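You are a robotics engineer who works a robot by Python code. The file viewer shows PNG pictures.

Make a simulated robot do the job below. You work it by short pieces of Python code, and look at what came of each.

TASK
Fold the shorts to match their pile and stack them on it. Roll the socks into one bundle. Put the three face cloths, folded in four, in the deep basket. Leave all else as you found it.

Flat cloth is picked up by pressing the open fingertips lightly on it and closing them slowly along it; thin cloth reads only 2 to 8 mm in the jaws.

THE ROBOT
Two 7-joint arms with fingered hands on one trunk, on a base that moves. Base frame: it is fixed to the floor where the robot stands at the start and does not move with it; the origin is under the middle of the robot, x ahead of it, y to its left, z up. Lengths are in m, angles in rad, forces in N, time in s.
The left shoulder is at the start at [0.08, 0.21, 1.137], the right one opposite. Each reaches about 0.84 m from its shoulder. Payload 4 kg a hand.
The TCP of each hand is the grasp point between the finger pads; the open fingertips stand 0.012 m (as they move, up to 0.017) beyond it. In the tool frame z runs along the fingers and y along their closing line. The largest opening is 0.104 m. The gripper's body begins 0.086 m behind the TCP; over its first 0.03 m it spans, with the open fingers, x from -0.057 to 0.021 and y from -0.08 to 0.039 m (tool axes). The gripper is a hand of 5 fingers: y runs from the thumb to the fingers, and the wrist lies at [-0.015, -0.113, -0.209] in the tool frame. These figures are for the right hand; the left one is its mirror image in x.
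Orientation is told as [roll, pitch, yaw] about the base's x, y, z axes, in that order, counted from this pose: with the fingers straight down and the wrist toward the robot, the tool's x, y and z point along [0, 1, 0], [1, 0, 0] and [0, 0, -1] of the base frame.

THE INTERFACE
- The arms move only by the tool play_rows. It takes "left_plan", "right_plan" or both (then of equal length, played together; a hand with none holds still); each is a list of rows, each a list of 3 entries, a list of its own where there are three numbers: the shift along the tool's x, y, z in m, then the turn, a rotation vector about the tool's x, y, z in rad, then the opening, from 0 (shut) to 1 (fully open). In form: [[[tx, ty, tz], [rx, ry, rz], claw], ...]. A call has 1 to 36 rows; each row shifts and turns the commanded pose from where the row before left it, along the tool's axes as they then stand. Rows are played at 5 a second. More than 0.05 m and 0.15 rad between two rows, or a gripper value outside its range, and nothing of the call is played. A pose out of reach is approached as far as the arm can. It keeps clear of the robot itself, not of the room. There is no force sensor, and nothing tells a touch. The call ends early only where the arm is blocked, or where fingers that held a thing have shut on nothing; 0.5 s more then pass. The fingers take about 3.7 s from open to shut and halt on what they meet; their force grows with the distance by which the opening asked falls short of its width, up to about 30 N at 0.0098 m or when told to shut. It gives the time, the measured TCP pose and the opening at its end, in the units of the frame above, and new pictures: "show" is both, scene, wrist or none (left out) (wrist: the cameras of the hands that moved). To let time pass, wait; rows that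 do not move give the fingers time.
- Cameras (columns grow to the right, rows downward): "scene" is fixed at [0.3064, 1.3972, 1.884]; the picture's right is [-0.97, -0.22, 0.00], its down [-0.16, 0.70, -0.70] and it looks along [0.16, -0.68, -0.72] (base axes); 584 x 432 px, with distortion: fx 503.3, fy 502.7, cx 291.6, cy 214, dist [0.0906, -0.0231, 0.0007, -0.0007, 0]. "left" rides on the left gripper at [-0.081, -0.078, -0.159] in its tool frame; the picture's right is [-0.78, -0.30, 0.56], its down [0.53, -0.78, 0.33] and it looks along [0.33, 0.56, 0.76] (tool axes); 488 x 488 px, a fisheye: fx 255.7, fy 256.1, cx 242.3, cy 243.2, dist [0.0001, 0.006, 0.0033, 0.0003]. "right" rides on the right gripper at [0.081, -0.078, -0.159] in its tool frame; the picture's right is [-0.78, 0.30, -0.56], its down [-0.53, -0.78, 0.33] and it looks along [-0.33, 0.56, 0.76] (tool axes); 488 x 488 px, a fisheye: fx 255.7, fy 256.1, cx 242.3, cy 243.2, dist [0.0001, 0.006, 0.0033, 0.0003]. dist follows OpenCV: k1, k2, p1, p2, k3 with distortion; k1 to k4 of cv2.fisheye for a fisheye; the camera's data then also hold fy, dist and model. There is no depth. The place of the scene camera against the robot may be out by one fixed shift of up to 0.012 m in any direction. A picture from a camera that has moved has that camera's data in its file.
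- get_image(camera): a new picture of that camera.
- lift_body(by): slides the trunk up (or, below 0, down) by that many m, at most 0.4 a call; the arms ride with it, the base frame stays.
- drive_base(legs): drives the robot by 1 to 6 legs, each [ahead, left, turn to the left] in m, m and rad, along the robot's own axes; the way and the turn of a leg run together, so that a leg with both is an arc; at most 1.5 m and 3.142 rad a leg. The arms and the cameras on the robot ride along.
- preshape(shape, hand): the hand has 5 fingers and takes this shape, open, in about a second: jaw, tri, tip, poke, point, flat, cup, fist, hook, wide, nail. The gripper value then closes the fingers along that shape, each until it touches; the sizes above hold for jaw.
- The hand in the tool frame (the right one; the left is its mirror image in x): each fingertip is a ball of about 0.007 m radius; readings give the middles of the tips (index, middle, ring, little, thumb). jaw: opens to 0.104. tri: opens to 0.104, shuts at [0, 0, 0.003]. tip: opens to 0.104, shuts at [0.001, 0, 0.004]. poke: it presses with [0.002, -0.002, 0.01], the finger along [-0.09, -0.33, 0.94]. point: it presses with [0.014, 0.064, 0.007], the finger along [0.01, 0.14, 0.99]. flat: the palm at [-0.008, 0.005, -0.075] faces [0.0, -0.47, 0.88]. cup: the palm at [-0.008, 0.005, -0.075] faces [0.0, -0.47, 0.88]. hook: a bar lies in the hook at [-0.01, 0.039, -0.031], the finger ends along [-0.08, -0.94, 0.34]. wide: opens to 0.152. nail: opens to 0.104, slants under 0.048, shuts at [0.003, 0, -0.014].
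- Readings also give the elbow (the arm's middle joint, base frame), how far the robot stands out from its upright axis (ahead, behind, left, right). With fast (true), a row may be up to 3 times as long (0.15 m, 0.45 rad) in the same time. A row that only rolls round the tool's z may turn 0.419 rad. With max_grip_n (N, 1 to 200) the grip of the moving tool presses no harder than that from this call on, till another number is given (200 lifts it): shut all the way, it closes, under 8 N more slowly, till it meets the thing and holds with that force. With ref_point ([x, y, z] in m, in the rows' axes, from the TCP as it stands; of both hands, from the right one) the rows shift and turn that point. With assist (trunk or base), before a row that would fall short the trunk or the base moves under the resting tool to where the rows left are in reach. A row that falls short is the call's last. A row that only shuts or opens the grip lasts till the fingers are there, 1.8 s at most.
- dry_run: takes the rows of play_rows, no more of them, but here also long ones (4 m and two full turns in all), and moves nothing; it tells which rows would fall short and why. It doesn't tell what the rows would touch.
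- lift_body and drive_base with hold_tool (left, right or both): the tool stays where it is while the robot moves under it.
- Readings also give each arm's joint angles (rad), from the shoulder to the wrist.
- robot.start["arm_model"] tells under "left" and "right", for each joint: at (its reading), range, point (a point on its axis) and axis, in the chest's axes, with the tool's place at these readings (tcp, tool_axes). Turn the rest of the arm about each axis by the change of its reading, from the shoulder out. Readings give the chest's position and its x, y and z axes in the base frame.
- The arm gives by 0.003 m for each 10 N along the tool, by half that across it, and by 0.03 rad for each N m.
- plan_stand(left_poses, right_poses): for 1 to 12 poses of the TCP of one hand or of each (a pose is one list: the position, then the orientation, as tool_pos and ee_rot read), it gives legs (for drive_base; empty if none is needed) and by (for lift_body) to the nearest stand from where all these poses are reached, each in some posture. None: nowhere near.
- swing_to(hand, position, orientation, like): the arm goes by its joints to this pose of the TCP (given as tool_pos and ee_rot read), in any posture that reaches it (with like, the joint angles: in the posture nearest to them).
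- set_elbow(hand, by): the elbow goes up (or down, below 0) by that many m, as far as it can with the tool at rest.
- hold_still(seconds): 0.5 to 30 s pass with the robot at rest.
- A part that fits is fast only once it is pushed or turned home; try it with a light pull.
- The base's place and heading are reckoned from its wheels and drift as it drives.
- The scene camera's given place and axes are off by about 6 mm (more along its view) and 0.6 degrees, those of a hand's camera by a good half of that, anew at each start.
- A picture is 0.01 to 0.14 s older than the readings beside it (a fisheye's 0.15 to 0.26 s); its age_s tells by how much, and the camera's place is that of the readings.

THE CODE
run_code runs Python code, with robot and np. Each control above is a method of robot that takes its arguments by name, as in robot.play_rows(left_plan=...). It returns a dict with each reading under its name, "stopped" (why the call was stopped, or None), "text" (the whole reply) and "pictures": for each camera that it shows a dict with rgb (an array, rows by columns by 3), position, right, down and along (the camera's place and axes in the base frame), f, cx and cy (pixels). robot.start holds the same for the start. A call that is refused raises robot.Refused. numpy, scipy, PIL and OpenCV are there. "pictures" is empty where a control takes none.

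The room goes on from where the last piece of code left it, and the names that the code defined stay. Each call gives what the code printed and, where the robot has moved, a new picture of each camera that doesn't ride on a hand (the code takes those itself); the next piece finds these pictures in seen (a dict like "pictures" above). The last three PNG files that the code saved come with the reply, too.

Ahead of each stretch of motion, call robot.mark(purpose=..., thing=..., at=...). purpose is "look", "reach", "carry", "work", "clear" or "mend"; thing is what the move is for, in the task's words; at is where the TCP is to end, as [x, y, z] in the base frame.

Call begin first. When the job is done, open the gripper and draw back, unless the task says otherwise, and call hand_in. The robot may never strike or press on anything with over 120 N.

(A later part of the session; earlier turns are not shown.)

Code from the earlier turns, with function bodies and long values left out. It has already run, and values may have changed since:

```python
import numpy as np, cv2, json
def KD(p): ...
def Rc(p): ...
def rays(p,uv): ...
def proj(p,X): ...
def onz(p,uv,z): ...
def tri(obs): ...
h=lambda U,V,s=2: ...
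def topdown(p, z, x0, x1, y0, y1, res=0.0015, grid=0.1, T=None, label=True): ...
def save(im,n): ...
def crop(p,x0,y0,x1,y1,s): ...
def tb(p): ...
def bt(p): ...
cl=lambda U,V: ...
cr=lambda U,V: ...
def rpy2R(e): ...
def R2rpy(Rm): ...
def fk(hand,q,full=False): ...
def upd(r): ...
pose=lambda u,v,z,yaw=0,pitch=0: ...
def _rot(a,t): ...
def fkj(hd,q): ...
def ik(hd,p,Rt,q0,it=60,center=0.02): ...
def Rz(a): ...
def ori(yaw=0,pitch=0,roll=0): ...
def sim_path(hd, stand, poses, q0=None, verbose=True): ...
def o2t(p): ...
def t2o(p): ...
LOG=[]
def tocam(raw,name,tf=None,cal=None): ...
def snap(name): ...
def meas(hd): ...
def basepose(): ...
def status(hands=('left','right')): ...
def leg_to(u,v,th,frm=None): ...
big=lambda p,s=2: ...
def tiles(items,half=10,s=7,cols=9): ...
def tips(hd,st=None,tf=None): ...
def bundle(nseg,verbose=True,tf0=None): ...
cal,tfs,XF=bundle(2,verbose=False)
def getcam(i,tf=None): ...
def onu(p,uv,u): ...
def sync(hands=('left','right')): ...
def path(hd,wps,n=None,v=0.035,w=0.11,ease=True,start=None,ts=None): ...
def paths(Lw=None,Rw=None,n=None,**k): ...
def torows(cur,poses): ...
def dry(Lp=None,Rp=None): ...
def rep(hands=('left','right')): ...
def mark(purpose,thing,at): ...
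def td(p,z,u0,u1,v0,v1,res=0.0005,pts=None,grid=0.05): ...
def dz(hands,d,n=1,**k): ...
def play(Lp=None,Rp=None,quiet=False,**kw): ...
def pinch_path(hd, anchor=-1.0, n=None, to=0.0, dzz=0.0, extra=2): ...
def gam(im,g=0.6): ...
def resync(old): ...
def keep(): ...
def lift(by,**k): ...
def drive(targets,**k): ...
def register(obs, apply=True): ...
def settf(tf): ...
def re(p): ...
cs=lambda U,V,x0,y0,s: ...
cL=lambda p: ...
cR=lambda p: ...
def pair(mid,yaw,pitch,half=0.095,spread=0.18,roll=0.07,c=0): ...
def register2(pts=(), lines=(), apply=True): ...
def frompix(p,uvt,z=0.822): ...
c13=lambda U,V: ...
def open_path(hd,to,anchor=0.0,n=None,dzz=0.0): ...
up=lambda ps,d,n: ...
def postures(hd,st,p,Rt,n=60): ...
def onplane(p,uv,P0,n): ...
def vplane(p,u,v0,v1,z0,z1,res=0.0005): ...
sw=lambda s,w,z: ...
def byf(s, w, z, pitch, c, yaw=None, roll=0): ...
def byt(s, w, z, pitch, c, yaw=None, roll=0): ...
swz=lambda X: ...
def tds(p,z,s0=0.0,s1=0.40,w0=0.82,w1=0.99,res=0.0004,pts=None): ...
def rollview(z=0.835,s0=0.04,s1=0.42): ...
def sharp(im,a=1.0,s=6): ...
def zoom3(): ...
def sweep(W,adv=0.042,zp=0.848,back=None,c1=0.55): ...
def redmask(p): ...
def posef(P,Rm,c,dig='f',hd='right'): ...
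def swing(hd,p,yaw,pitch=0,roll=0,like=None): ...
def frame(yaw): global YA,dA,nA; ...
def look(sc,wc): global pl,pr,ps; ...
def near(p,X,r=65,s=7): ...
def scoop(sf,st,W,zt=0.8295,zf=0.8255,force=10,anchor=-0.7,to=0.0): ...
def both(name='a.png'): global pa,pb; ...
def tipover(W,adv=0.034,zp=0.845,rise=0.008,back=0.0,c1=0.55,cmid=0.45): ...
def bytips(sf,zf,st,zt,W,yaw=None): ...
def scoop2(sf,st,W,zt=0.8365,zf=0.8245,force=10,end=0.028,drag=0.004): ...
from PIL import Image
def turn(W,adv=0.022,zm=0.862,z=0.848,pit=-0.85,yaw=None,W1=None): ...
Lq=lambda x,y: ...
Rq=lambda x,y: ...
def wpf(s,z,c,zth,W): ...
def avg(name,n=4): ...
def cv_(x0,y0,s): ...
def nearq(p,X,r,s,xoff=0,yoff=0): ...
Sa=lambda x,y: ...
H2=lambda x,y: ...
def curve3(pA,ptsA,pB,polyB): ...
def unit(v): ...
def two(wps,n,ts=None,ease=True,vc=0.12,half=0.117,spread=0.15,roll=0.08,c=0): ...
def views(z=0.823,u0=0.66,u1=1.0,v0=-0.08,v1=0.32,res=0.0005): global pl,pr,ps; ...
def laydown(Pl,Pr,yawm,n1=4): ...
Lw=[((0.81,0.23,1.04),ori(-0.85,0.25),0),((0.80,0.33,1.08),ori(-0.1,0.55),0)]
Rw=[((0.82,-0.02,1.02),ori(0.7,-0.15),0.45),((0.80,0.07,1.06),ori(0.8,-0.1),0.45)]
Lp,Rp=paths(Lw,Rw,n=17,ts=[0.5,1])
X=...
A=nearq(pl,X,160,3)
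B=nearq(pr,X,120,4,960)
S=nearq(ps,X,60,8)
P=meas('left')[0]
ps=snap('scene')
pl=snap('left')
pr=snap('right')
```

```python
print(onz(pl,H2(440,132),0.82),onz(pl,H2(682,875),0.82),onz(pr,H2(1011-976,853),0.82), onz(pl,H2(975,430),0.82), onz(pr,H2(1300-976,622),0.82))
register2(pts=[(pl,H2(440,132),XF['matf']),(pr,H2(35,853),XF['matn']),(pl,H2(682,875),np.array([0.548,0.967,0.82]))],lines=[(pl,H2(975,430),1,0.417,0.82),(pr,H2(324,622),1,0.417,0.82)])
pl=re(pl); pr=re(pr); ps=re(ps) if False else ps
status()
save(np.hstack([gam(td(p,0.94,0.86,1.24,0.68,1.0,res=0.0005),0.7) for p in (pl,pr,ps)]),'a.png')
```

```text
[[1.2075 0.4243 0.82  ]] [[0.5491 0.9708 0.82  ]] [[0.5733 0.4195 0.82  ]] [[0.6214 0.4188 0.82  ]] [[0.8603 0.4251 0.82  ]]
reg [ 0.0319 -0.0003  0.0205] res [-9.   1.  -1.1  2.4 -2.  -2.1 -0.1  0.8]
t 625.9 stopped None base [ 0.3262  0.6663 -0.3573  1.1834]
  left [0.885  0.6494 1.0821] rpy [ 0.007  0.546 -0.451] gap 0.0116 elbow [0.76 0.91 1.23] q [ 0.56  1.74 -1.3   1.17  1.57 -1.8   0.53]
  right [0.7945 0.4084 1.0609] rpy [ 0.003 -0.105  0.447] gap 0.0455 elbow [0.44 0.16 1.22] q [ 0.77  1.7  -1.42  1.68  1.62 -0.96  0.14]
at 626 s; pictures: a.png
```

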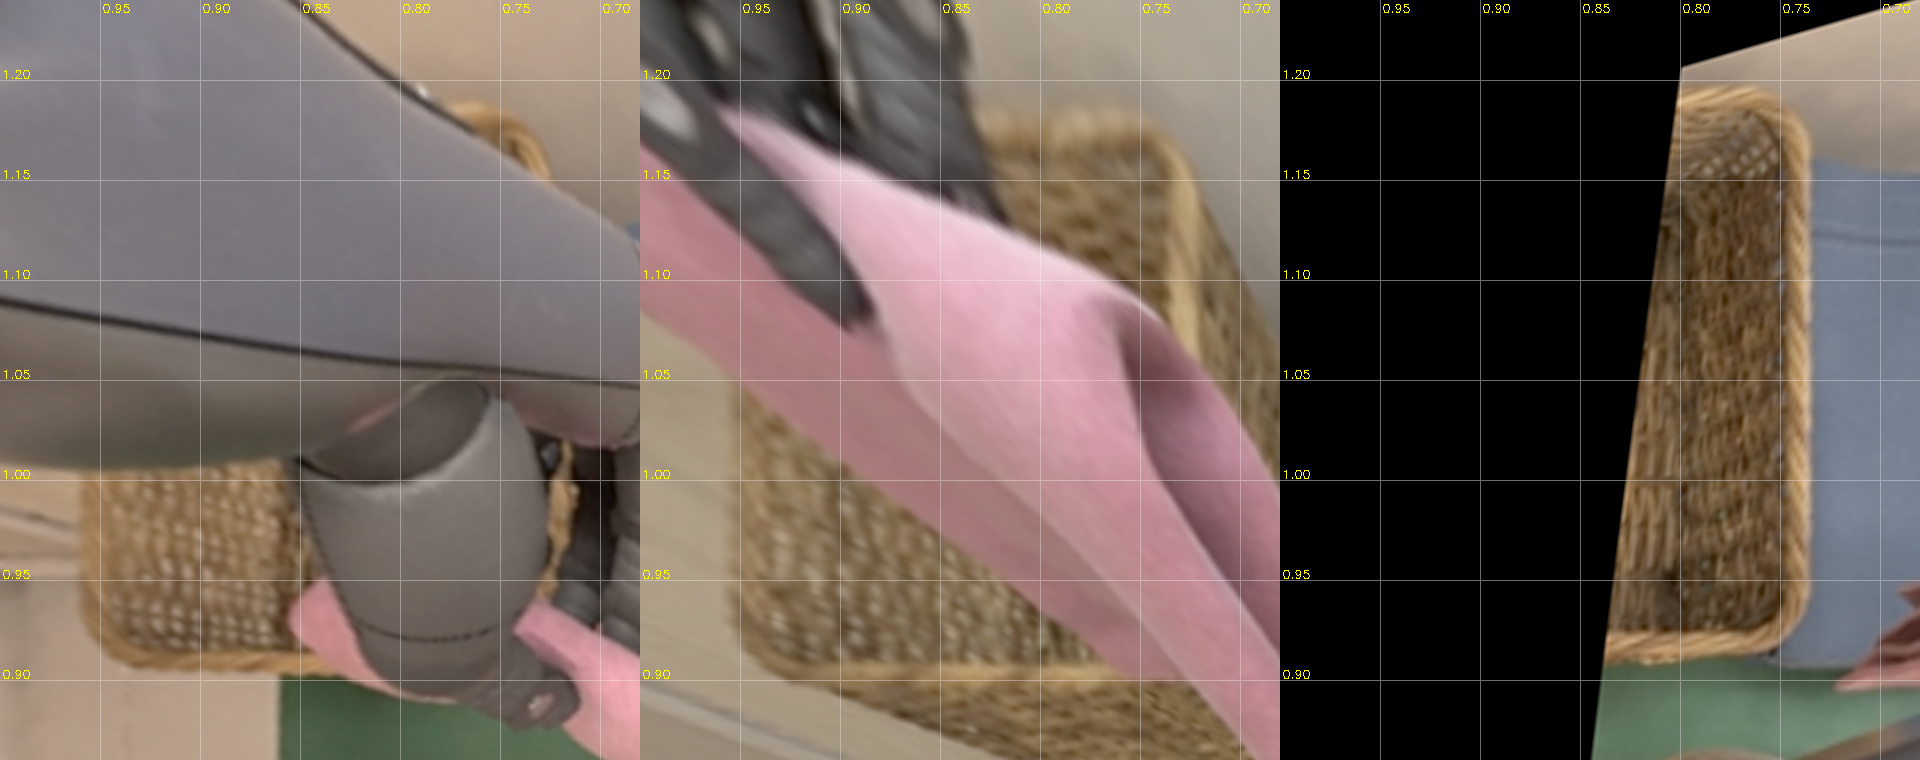

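```python
for i in range(2):
    register2(pts=[(pl,H2(440,132),XF['matf']),(pl,H2(682,875),np.array([0.548,0.967,0.82]))],lines=[(pl,H2(975,430),1,0.417,0.82),(pr,H2(324,622),1,0.417,0.82),(pr,H2(35,853),1,0.417,0.82)])
pl=re(pl); pr=re(pr)
status()
save(np.hstack([gam(td(p,0.94,0.86,1.24,0.68,1.0,res=0.0005),0.7) for p in (pl,pr,ps)]),'a.png')
```

```text
reg [-0.0261  0.0016 -0.0144] res [-0.6  0.1  0.6 -0.  -0.9  2.3 -0.3]
reg [-0.0004  0.0002 -0.0004] res [-0.5  0.   0.6 -0.  -0.9  2.3 -0.3]
t 625.9 stopped None base [ 0.3409  0.661  -0.3425  1.1834]
  left [0.8998 0.6523 1.0821] rpy [ 0.007  0.546 -0.436] gap 0.0116 elbow [0.77 0.91 1.23] q [ 0.56  1.74 -1.3   1.17  1.57 -1.8   0.53]
  right [0.813  0.41   1.0609] rpy [ 0.003 -0.105  0.462] gap 0.0455 elbow [0.46 0.16 1.22] q [ 0.77  1.7  -1.42  1.68  1.62 -0.96  0.14]
at 626 s; pictures: a.png
```

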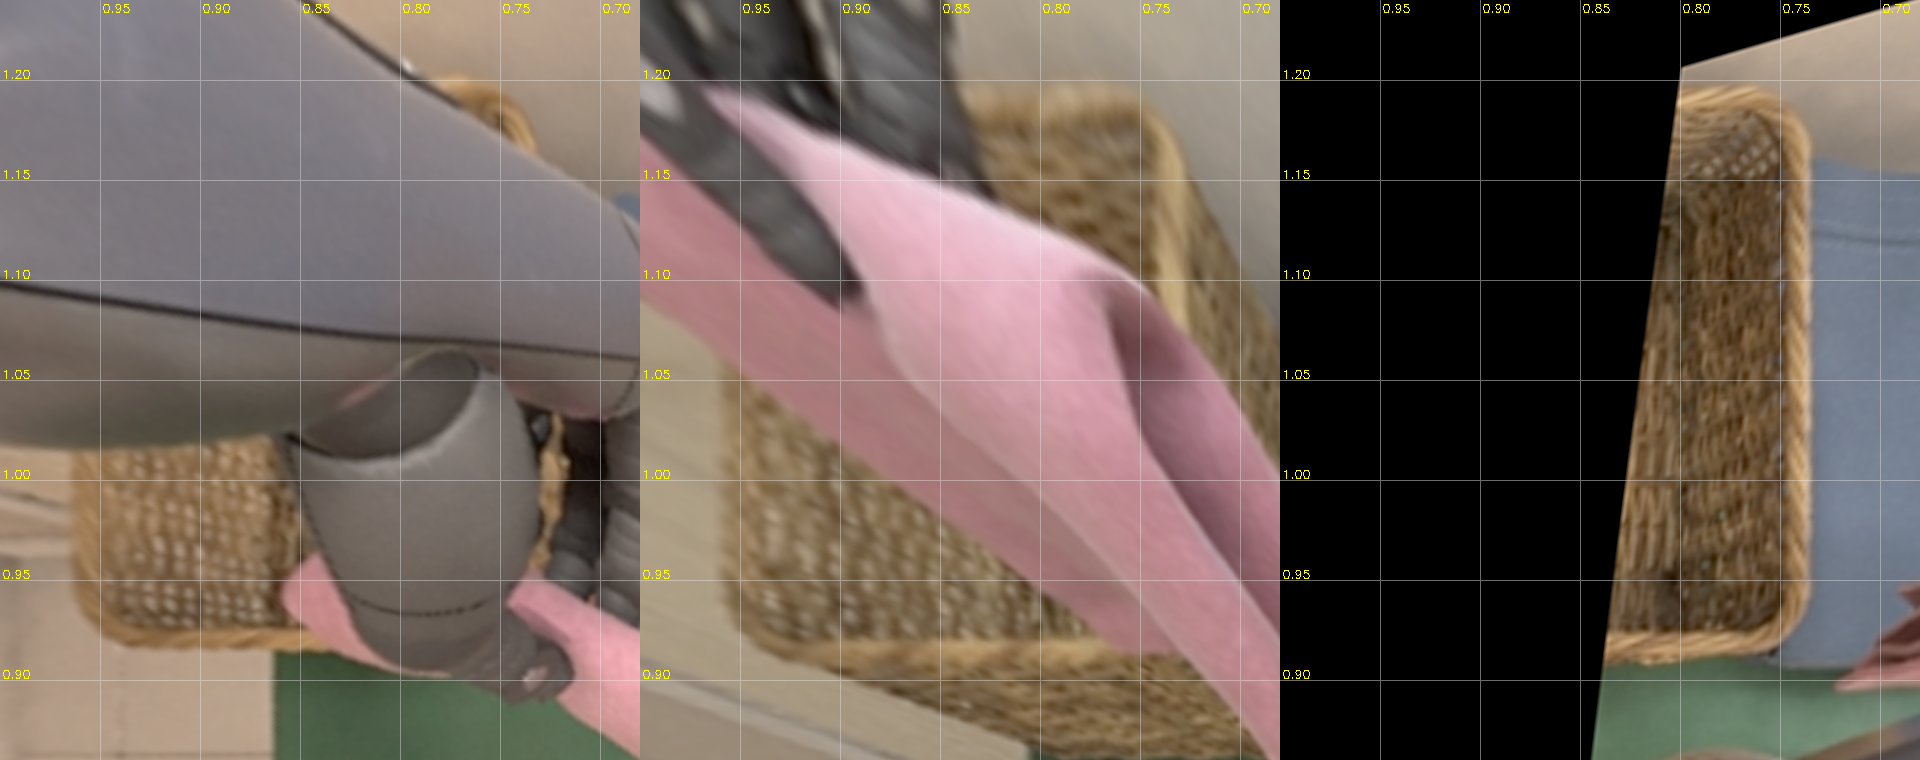

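```python
mark('carry','pink face cloth',(0.975,0.847,0.975))
Lw=[((0.97,0.80,1.085),ori(-0.12,0.55),0),((1.0,0.847,1.065),ori(0,0.55),0),((0.985,0.847,1.01),ori(0,0.55),0),((0.975,0.847,0.975),ori(0,0.55),0)]
Rw=[((0.85,0.51,1.09),ori(0.65,0.0),0.45),((0.87,0.56,1.11),ori(0.75,0.05),0.45),((0.88,0.58,1.12),ori(0.8,0.1),0.45),((0.88,0.585,1.12),ori(0.8,0.1),0.45)]
Lp,Rp=paths(Lw,Rw,n=17,ts=[0.4,0.62,0.84,1])
if dry(Lp,Rp):
    play(Lp,Rp); status()
    pl=snap('left'); pr=snap('right'); ps=snap('scene'); X=np.array([1.02,0.847,0.88]); save(np.hstack([near(pl,X,160,3),near(pr,X,96,5)]),'a.png')
```

```text
DRY: every row is in reach
l t=630.8 p [0.9731 0.8495 0.9782] d(mm) [-1.9  2.5  3.2] dR [ 0.002 -0.005  0.007] gap 0.0116 tipz [0.9614 0.9616 0.9665 0.9766 0.9736] elb [0.72 1.02 1.17]
r t=630.8 p [0.8785 0.5893 1.1224] d(mm) [-1.5  4.3  2.4] dR [ 0.003 -0.003  0.003] gap 0.0455 tipz [1.1073 1.1089 1.1123 1.125  1.1159] elb [0.61 0.31 1.26]
t 630.8 stopped None base [ 0.3411  0.6612 -0.3425  1.1831]
  left [0.9731 0.8495 0.9782] rpy [0.002 0.545 0.009] gap 0.0116 elbow [0.72 1.02 1.17] q [ 0.94  1.55 -1.39  1.07  1.42 -1.62  0.47]
  right [0.8785 0.5893 1.1224] rpy [0.    0.096 0.803] gap 0.0455 elbow [0.61 0.31 1.26] q [ 0.02  1.85 -1.41  1.    1.79 -1.3  -0.12]
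at 631 s; pictures: scene, a.png
```

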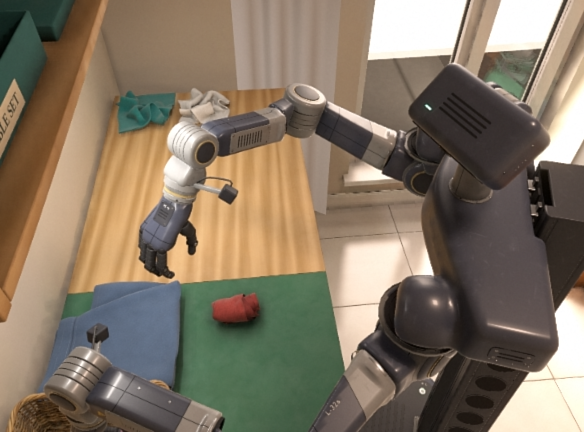

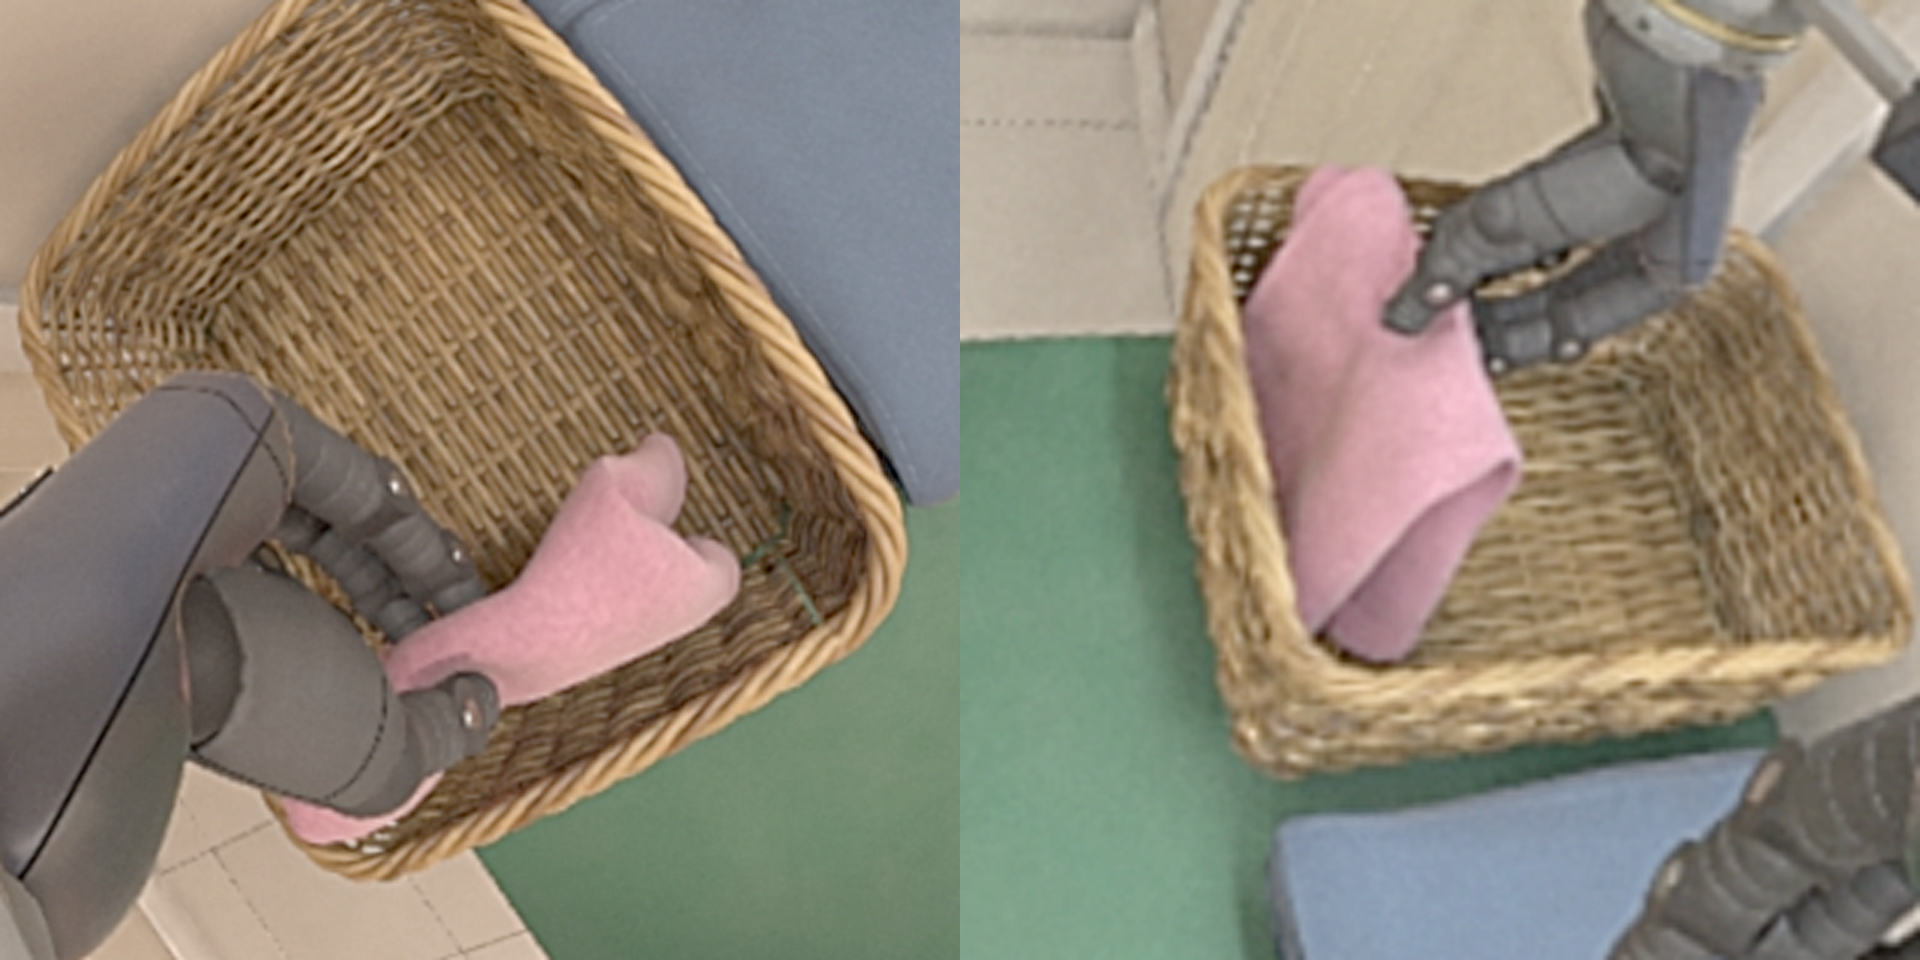

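```python
A=nearq(pl,X,160,3); B=nearq(pr,X,96,5,960)
print(tri([(pl,A(210,320)),(pr,B(1630,375))]))
for q in [(210,320),(480,95),(790,535)]: print(onz(pl,A(*q),0.825))
print(tri([(pl,A(665,435)),(pr,B(1400,655))]))
save(np.hstack([gam(td(p,0.826,0.88,1.22,0.70,1.0,res=0.0004),0.7) for p in (pl,pr)]),'a.png')
```

```text
(array([1.164 , 0.9292, 0.8483]), [0.0044, 0.0044])
[[1.1808 0.9378 0.825 ]]
[[1.1794 0.7585 0.825 ]]
[[0.9353 0.7601 0.825 ]]
(array([0.9975, 0.7828, 0.8513]), [0.0013, 0.0013])
at 631 s; pictures: a.png
```

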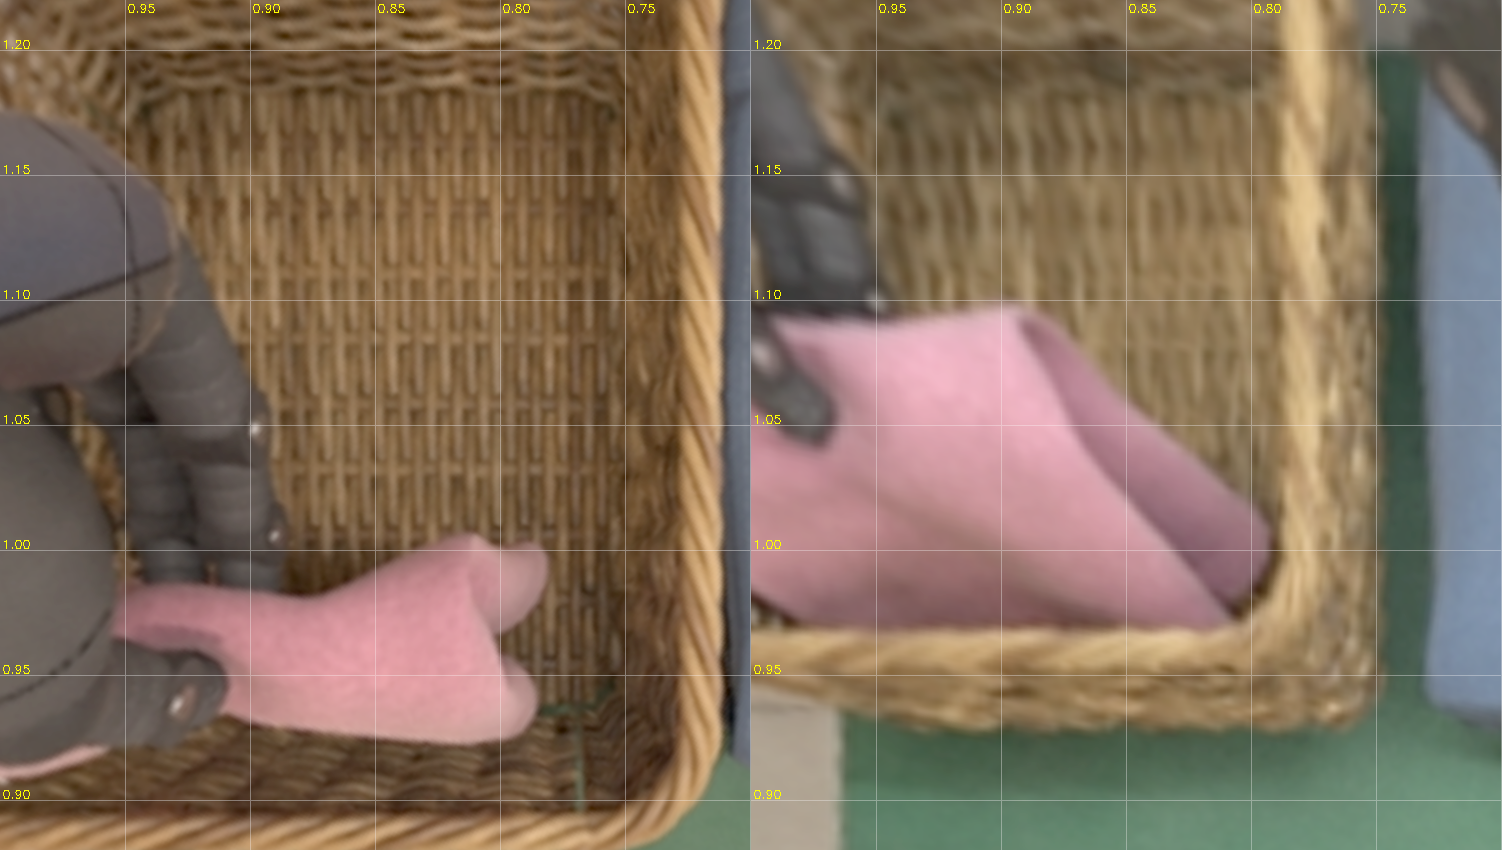

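```python
mark('carry','pink face cloth',(1.10,0.845,0.856))
Lw=[((0.964,0.845,0.955),ori(0,0.55),0),((1.015,0.845,0.938),ori(0,0.5),0),((1.068,0.845,0.905),ori(0,0.35),0),((1.100,0.845,0.858),ori(0,0.15),0)]
Lp=path('left',Lw,n=16,ts=[0.2,0.45,0.72,1])
if dry(Lp,None):
    play(Lp,None); status(['left'])
    pl=snap('left'); pr=snap('right'); X=np.array([1.04,0.847,0.85]); save(np.hstack([near(pl,X,160,3),near(pr,X,80,6)]),'a.png')
```

```text
DRY: every row is in reach
l t=634.6 p [1.0986 0.8486 0.8614] d(mm) [-1.4  3.6  3.4] dR [ 0.007 -0.005  0.005] gap 0.0116 tipz [0.8482 0.848  0.8529 0.8649 0.8542] elb [0.74 0.98 1.11]
t 634.6 stopped None base [ 0.3411  0.6612 -0.3425  1.1832]
  left [1.0986 0.8486 0.8614] rpy [0.007 0.145 0.007] gap 0.0116 elbow [0.74 0.98 1.11] q [ 0.82  1.34 -1.49  0.82  1.14 -1.    0.42]
at 635 s; pictures: scene, a.png
```

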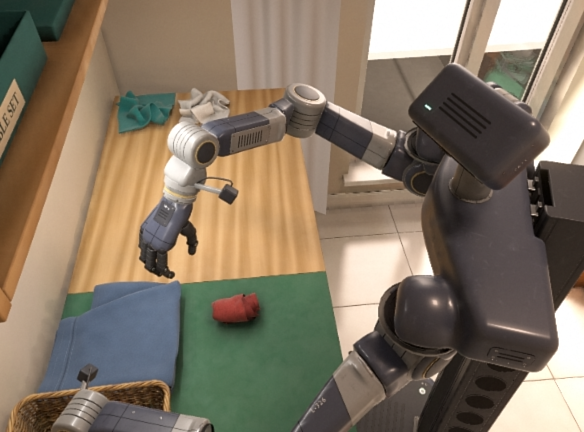

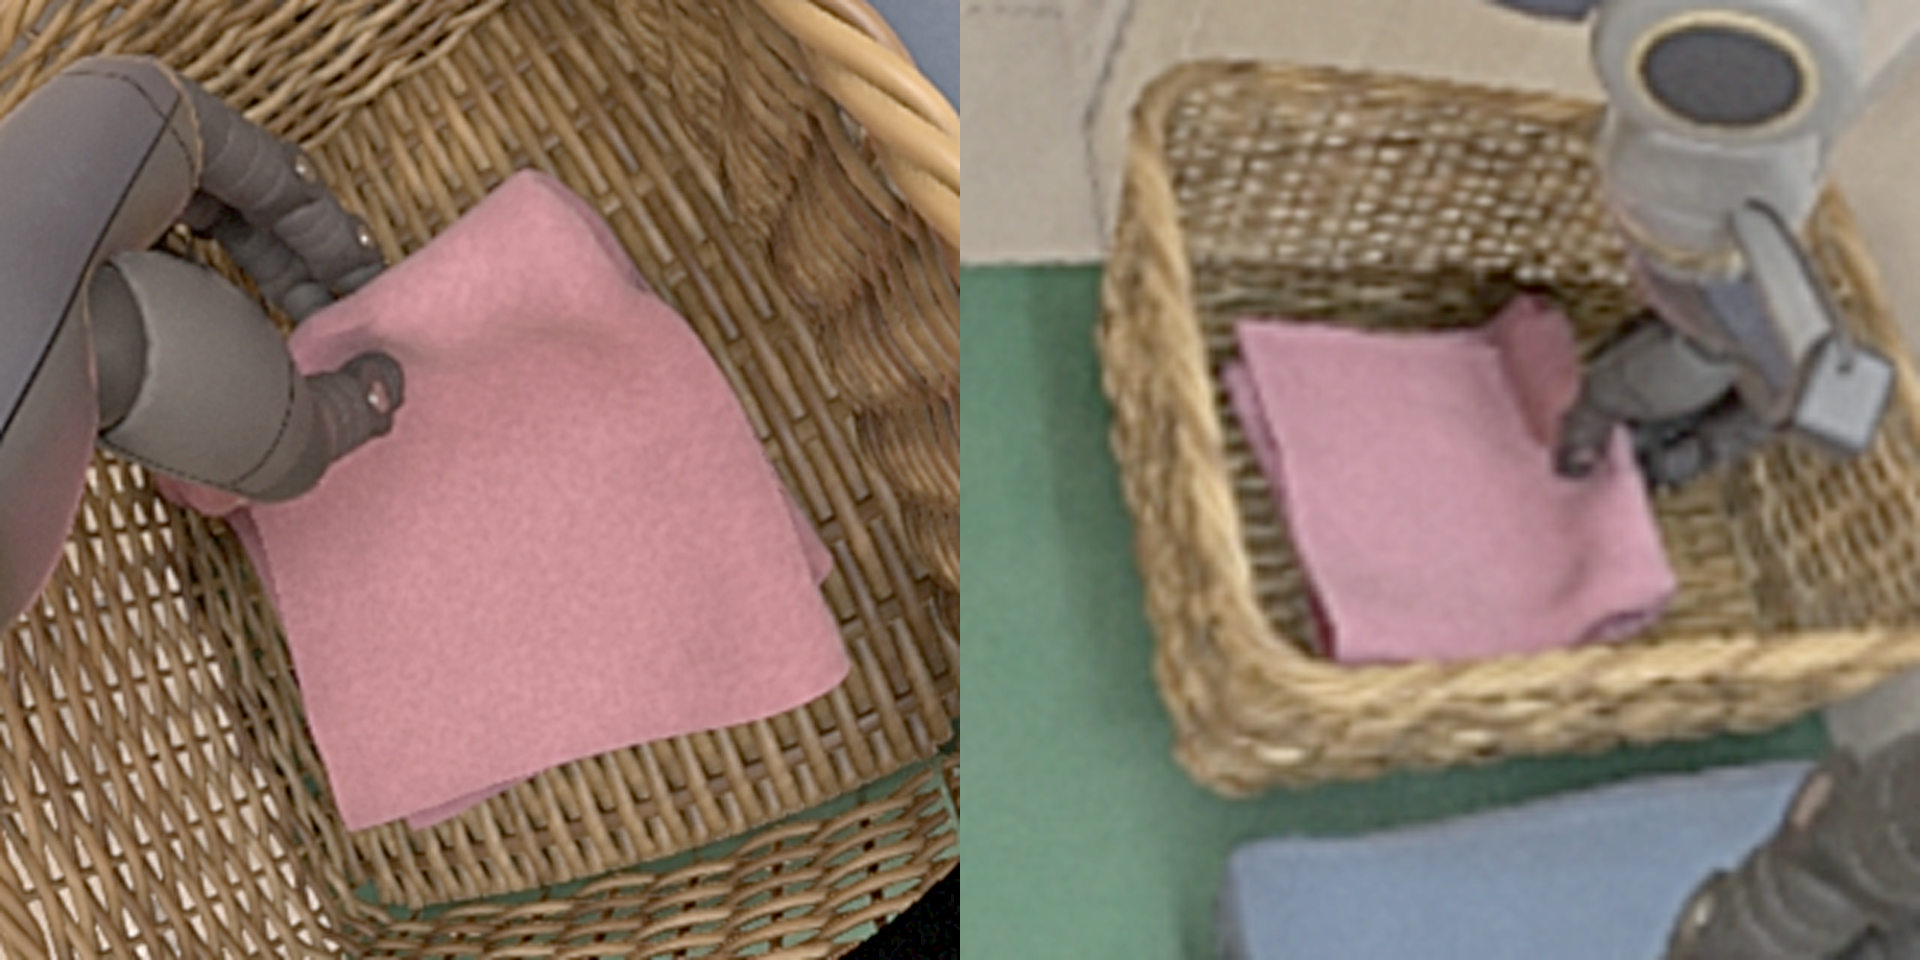

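```python
A=nearq(pl,X,160,3); B=nearq(pr,X,80,6,960)
print('upper free',tri([(pl,A(348,830)),(pr,B(1236,322))])); print('lower free',tri([(pl,A(412,827)),(pr,B(1224,372))]))
print('apex',tri([(pl,A(528,170)),(pr,B(1672,585))]))
print('upper tube',onz(pl,A(848,668),0.842),'lower tube',onz(pl,A(828,572),0.83))
save(np.hstack([gam(td(p,0.835,0.92,1.19,0.73,0.97,res=0.0003),0.7) for p in (pl,pr)]),'a.png')
```

```text
upper free (array([0.9756, 0.9213, 0.8466]), [0.0007, 0.0007])
lower free (array([0.9704, 0.9049, 0.8389]), [0.0011, 0.0011])
apex (array([1.1101, 0.7911, 0.8712]), [0.0011, 0.0011])
upper tube [[0.9757 0.7795 0.842 ]] lower tube [[0.9969 0.7754 0.83  ]]
at 635 s; pictures: a.png
```

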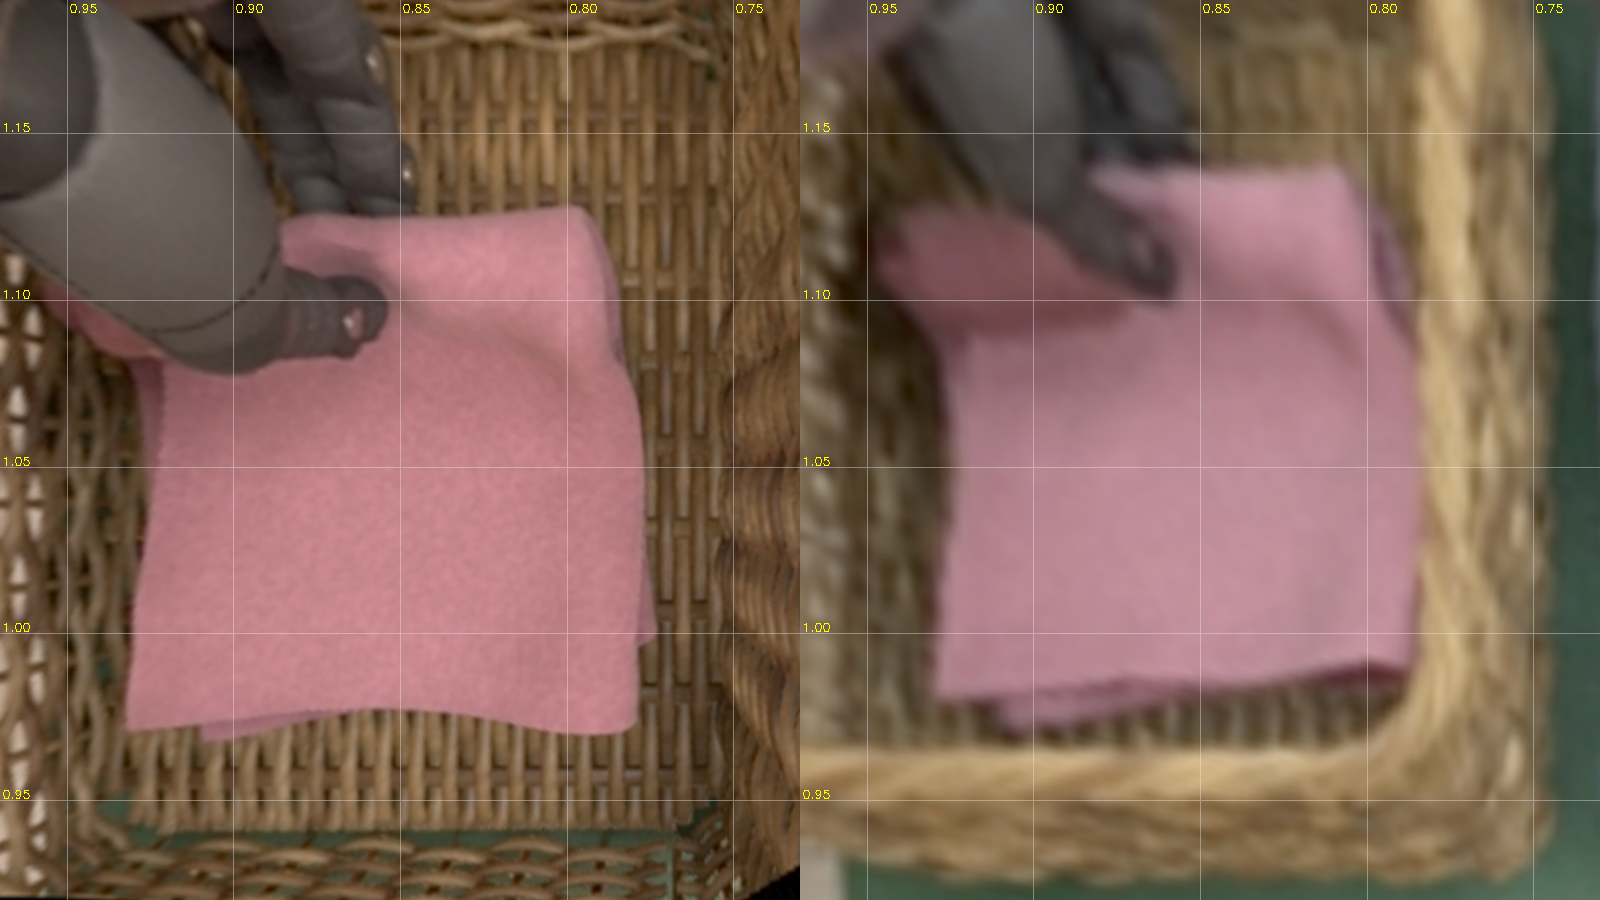

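```python
mark('clear','pink face cloth',(1.09,0.845,0.96))
Lw=[((1.103,0.845,0.853),ori(0,0.08),0.16),((1.108,0.845,0.853),ori(0,-0.05),0.27),((1.110,0.845,0.856),ori(0,-0.1),0.32),((1.107,0.845,0.89),ori(0,-0.1),0.32),((1.09,0.845,0.96),ori(0,-0.05),0.32)]
Lp=path('left',Lw,n=17,ts=[0.18,0.36,0.5,0.72,1],ease=False)
if dry(Lp,None):
    play(Lp,None)
    pl=snap('left'); pr=snap('right'); X=np.array([1.04,0.847,0.85]); save(np.hstack([near(pl,X,120,4),near(pr,X,80,6)]),'a.png')
    save(np.hstack([gam(td(p,0.84,0.92,1.19,0.73,0.97,res=0.0003),0.7) for p in (pl,pr)]),'b.png')
```

```text
DRY: every row is in reach
l t=638.5 p [1.088  0.8483 0.9638] d(mm) [-2.   3.3  3.8] dR [ 0.004 -0.004  0.003] gap 0.0337 tipz [0.9543 0.9548 0.9568 0.9705 0.9528] elb [0.71 1.03 1.15]
at 638 s; pictures: scene, a.png, b.png
```

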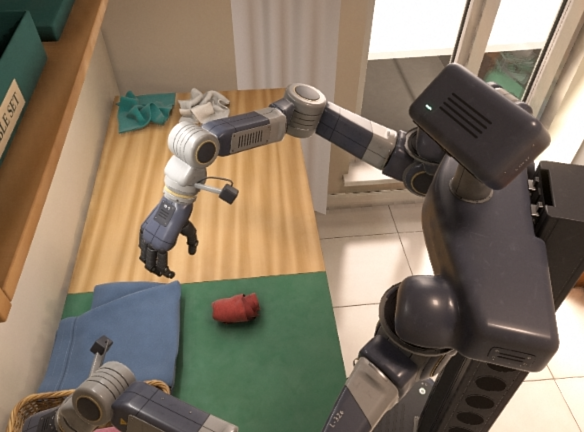

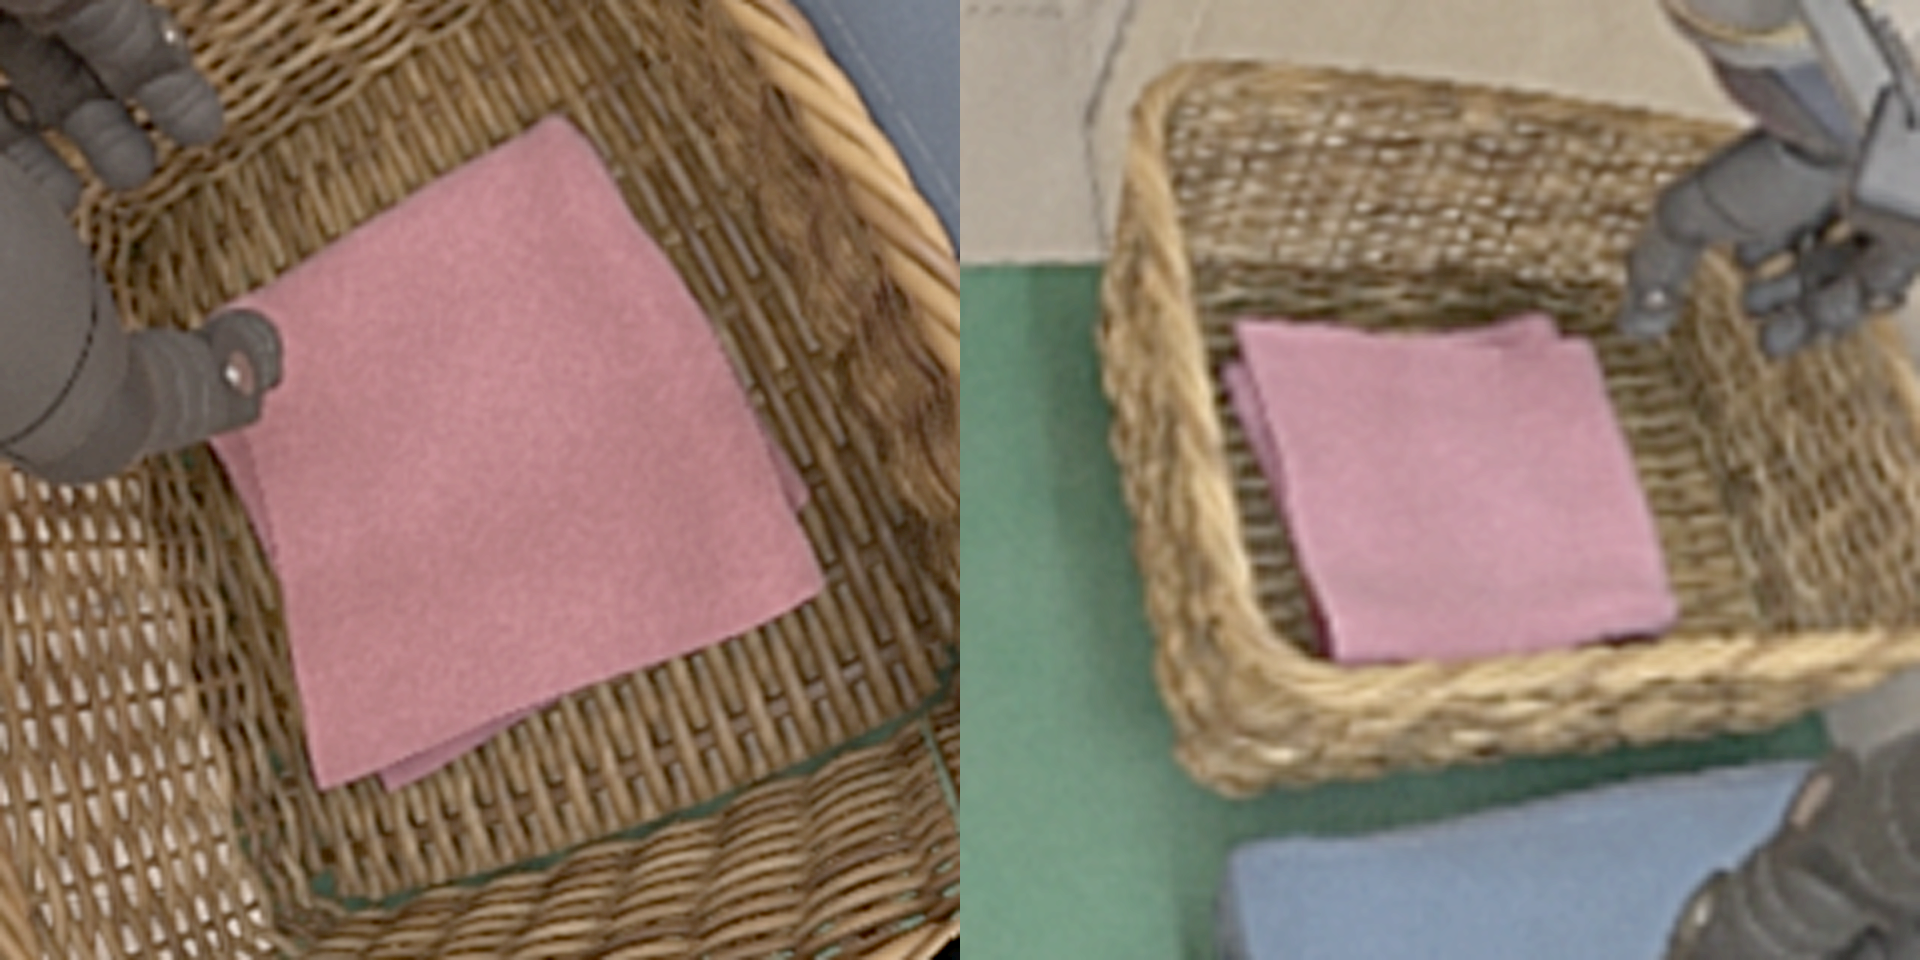

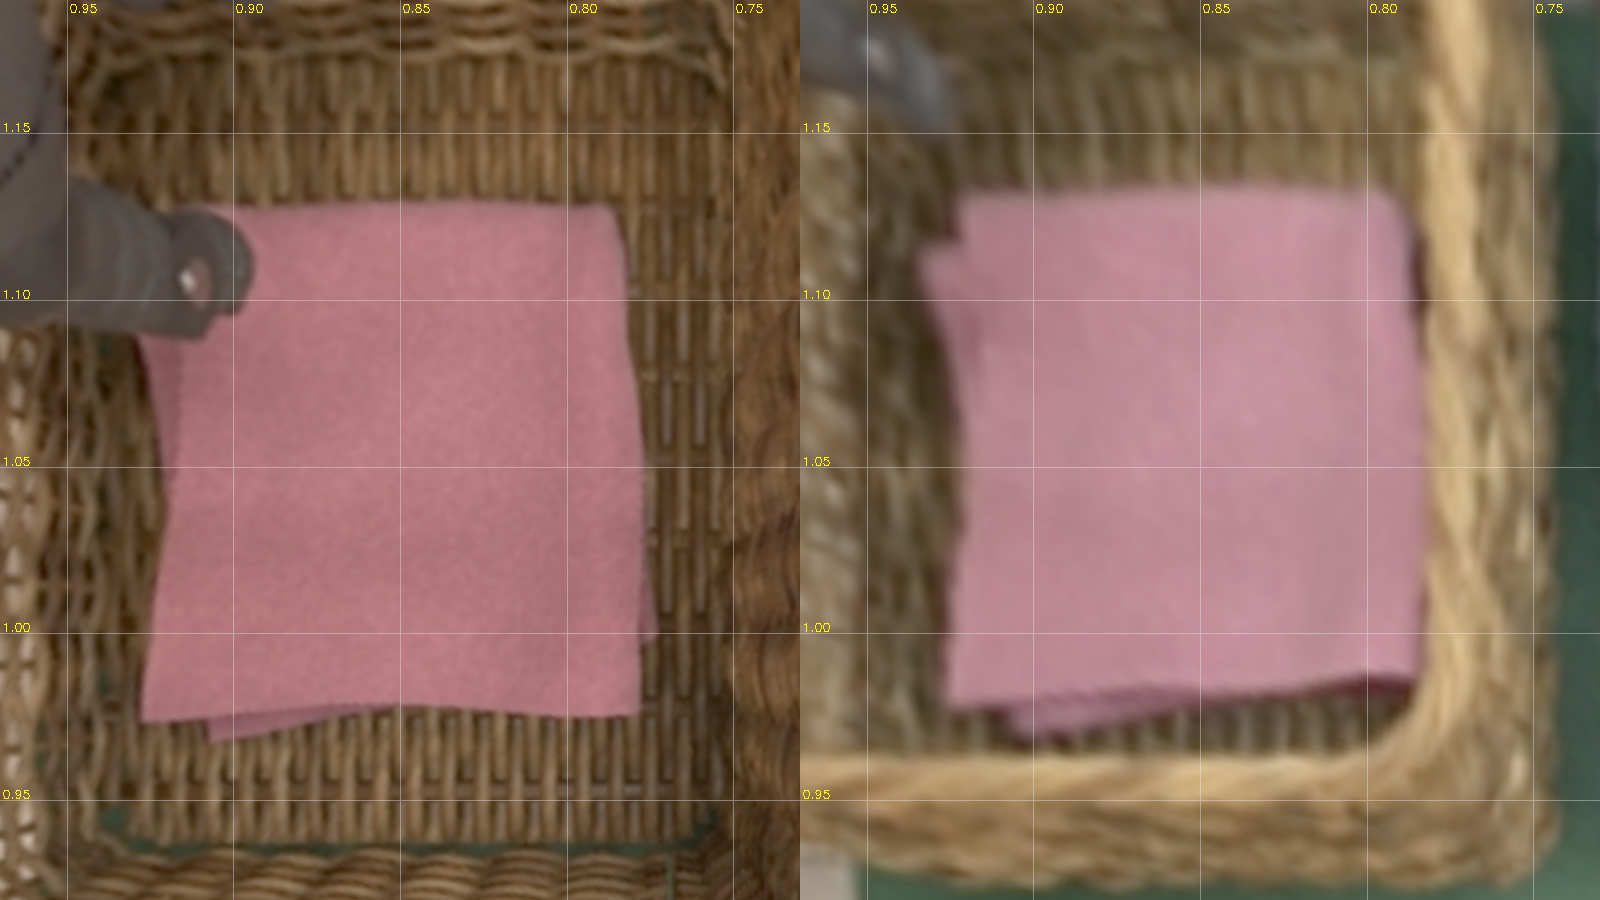

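```python
def prepose(p,Rm,stand):
    b=basepose(); D=Rz(b[2]-stand[2]); q=D@(np.array(p,float)-[stand[0],stand[1],0])+[b[0],b[1],0]; return q,D@Rm
stand=(0.29,0.13,0.0)
pL,RL=prepose((0.82,0.16,1.03),ori(-0.45,-0.1,-0.9),stand); pR,RR=prepose((0.85,-0.20,1.0),ori(-0.1,-0.1),stand)
Lw=[((1.03,0.80,1.035),ori(-0.2,-0.07,-0.2),0.36),(pL,RL,0.42)]; Rw=[((0.85,0.46,1.09),ori(0.45,0.04),0.5),(pR,RR,0.6)]
Lp,Rp=paths(Lw,Rw,n=17,ts=[0.32,1])
mark('reach','white face cloth',(0.85,-0.20,1.0))
if dry(Lp,Rp):
    play(Lp,Rp); drive([stand]); status()
    ps=avg('scene',2); pl=avg('left',3); pr=avg('right',3)
    Image.fromarray(np.hstack([pl['rgb'],pr['rgb']])).resize((1952,976),Image.LANCZOS).save('b.png')
    for k in ['gc','wc','matf']: print(k,proj(pl,XF[k])*2,proj(pr,XF[k])*2+[976,0])
```

```text
DRY: every row is in reach
l t=643.0 p [0.8498 0.5134 1.0319] d(mm) [-0.6  2.   1.9] dR [ 0.006 -0.003  0.007] gap 0.0416 tipz [1.0295 1.0157 1.006  1.0012 1.0204] elb [0.72 0.96 1.04]
r t=643.0 p [0.7575 0.1661 1.0022] d(mm) [-0.2  3.8  2.2] dR [-0.001  0.002  0.006] gap 0.0624 tipz [0.9949 0.995  0.9989 1.0109 0.9882] elb [0.34 0.13 1.2 ]
t 646.6 stopped None base [ 0.2852  0.1542 -0.0165  1.1839]
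  left [0.8157 0.172  1.0314] rpy [-0.892 -0.096 -0.457] gap 0.0416 elbow [0.55 0.55 1.04] q [ 0.78  1.11 -1.2   1.51  1.77 -0.98  0.28]
  right [ 0.8415 -0.1866  1.0016] rpy [-0.002 -0.1   -0.108] gap 0.0624 elbow [ 0.45 -0.35  1.2 ] q [ 1.19  1.62 -1.55  1.72  1.13 -1.    0.77]
gc [[487.0615 348.5166]] [[1444.9696  364.7983]]
wc [[694.8174 500.4291]] [[1361.677   727.5904]]
matf [[-10.5655 520.6446]] [[985.7639  81.8155]]
at 647 s; pictures: scene, b.png
```

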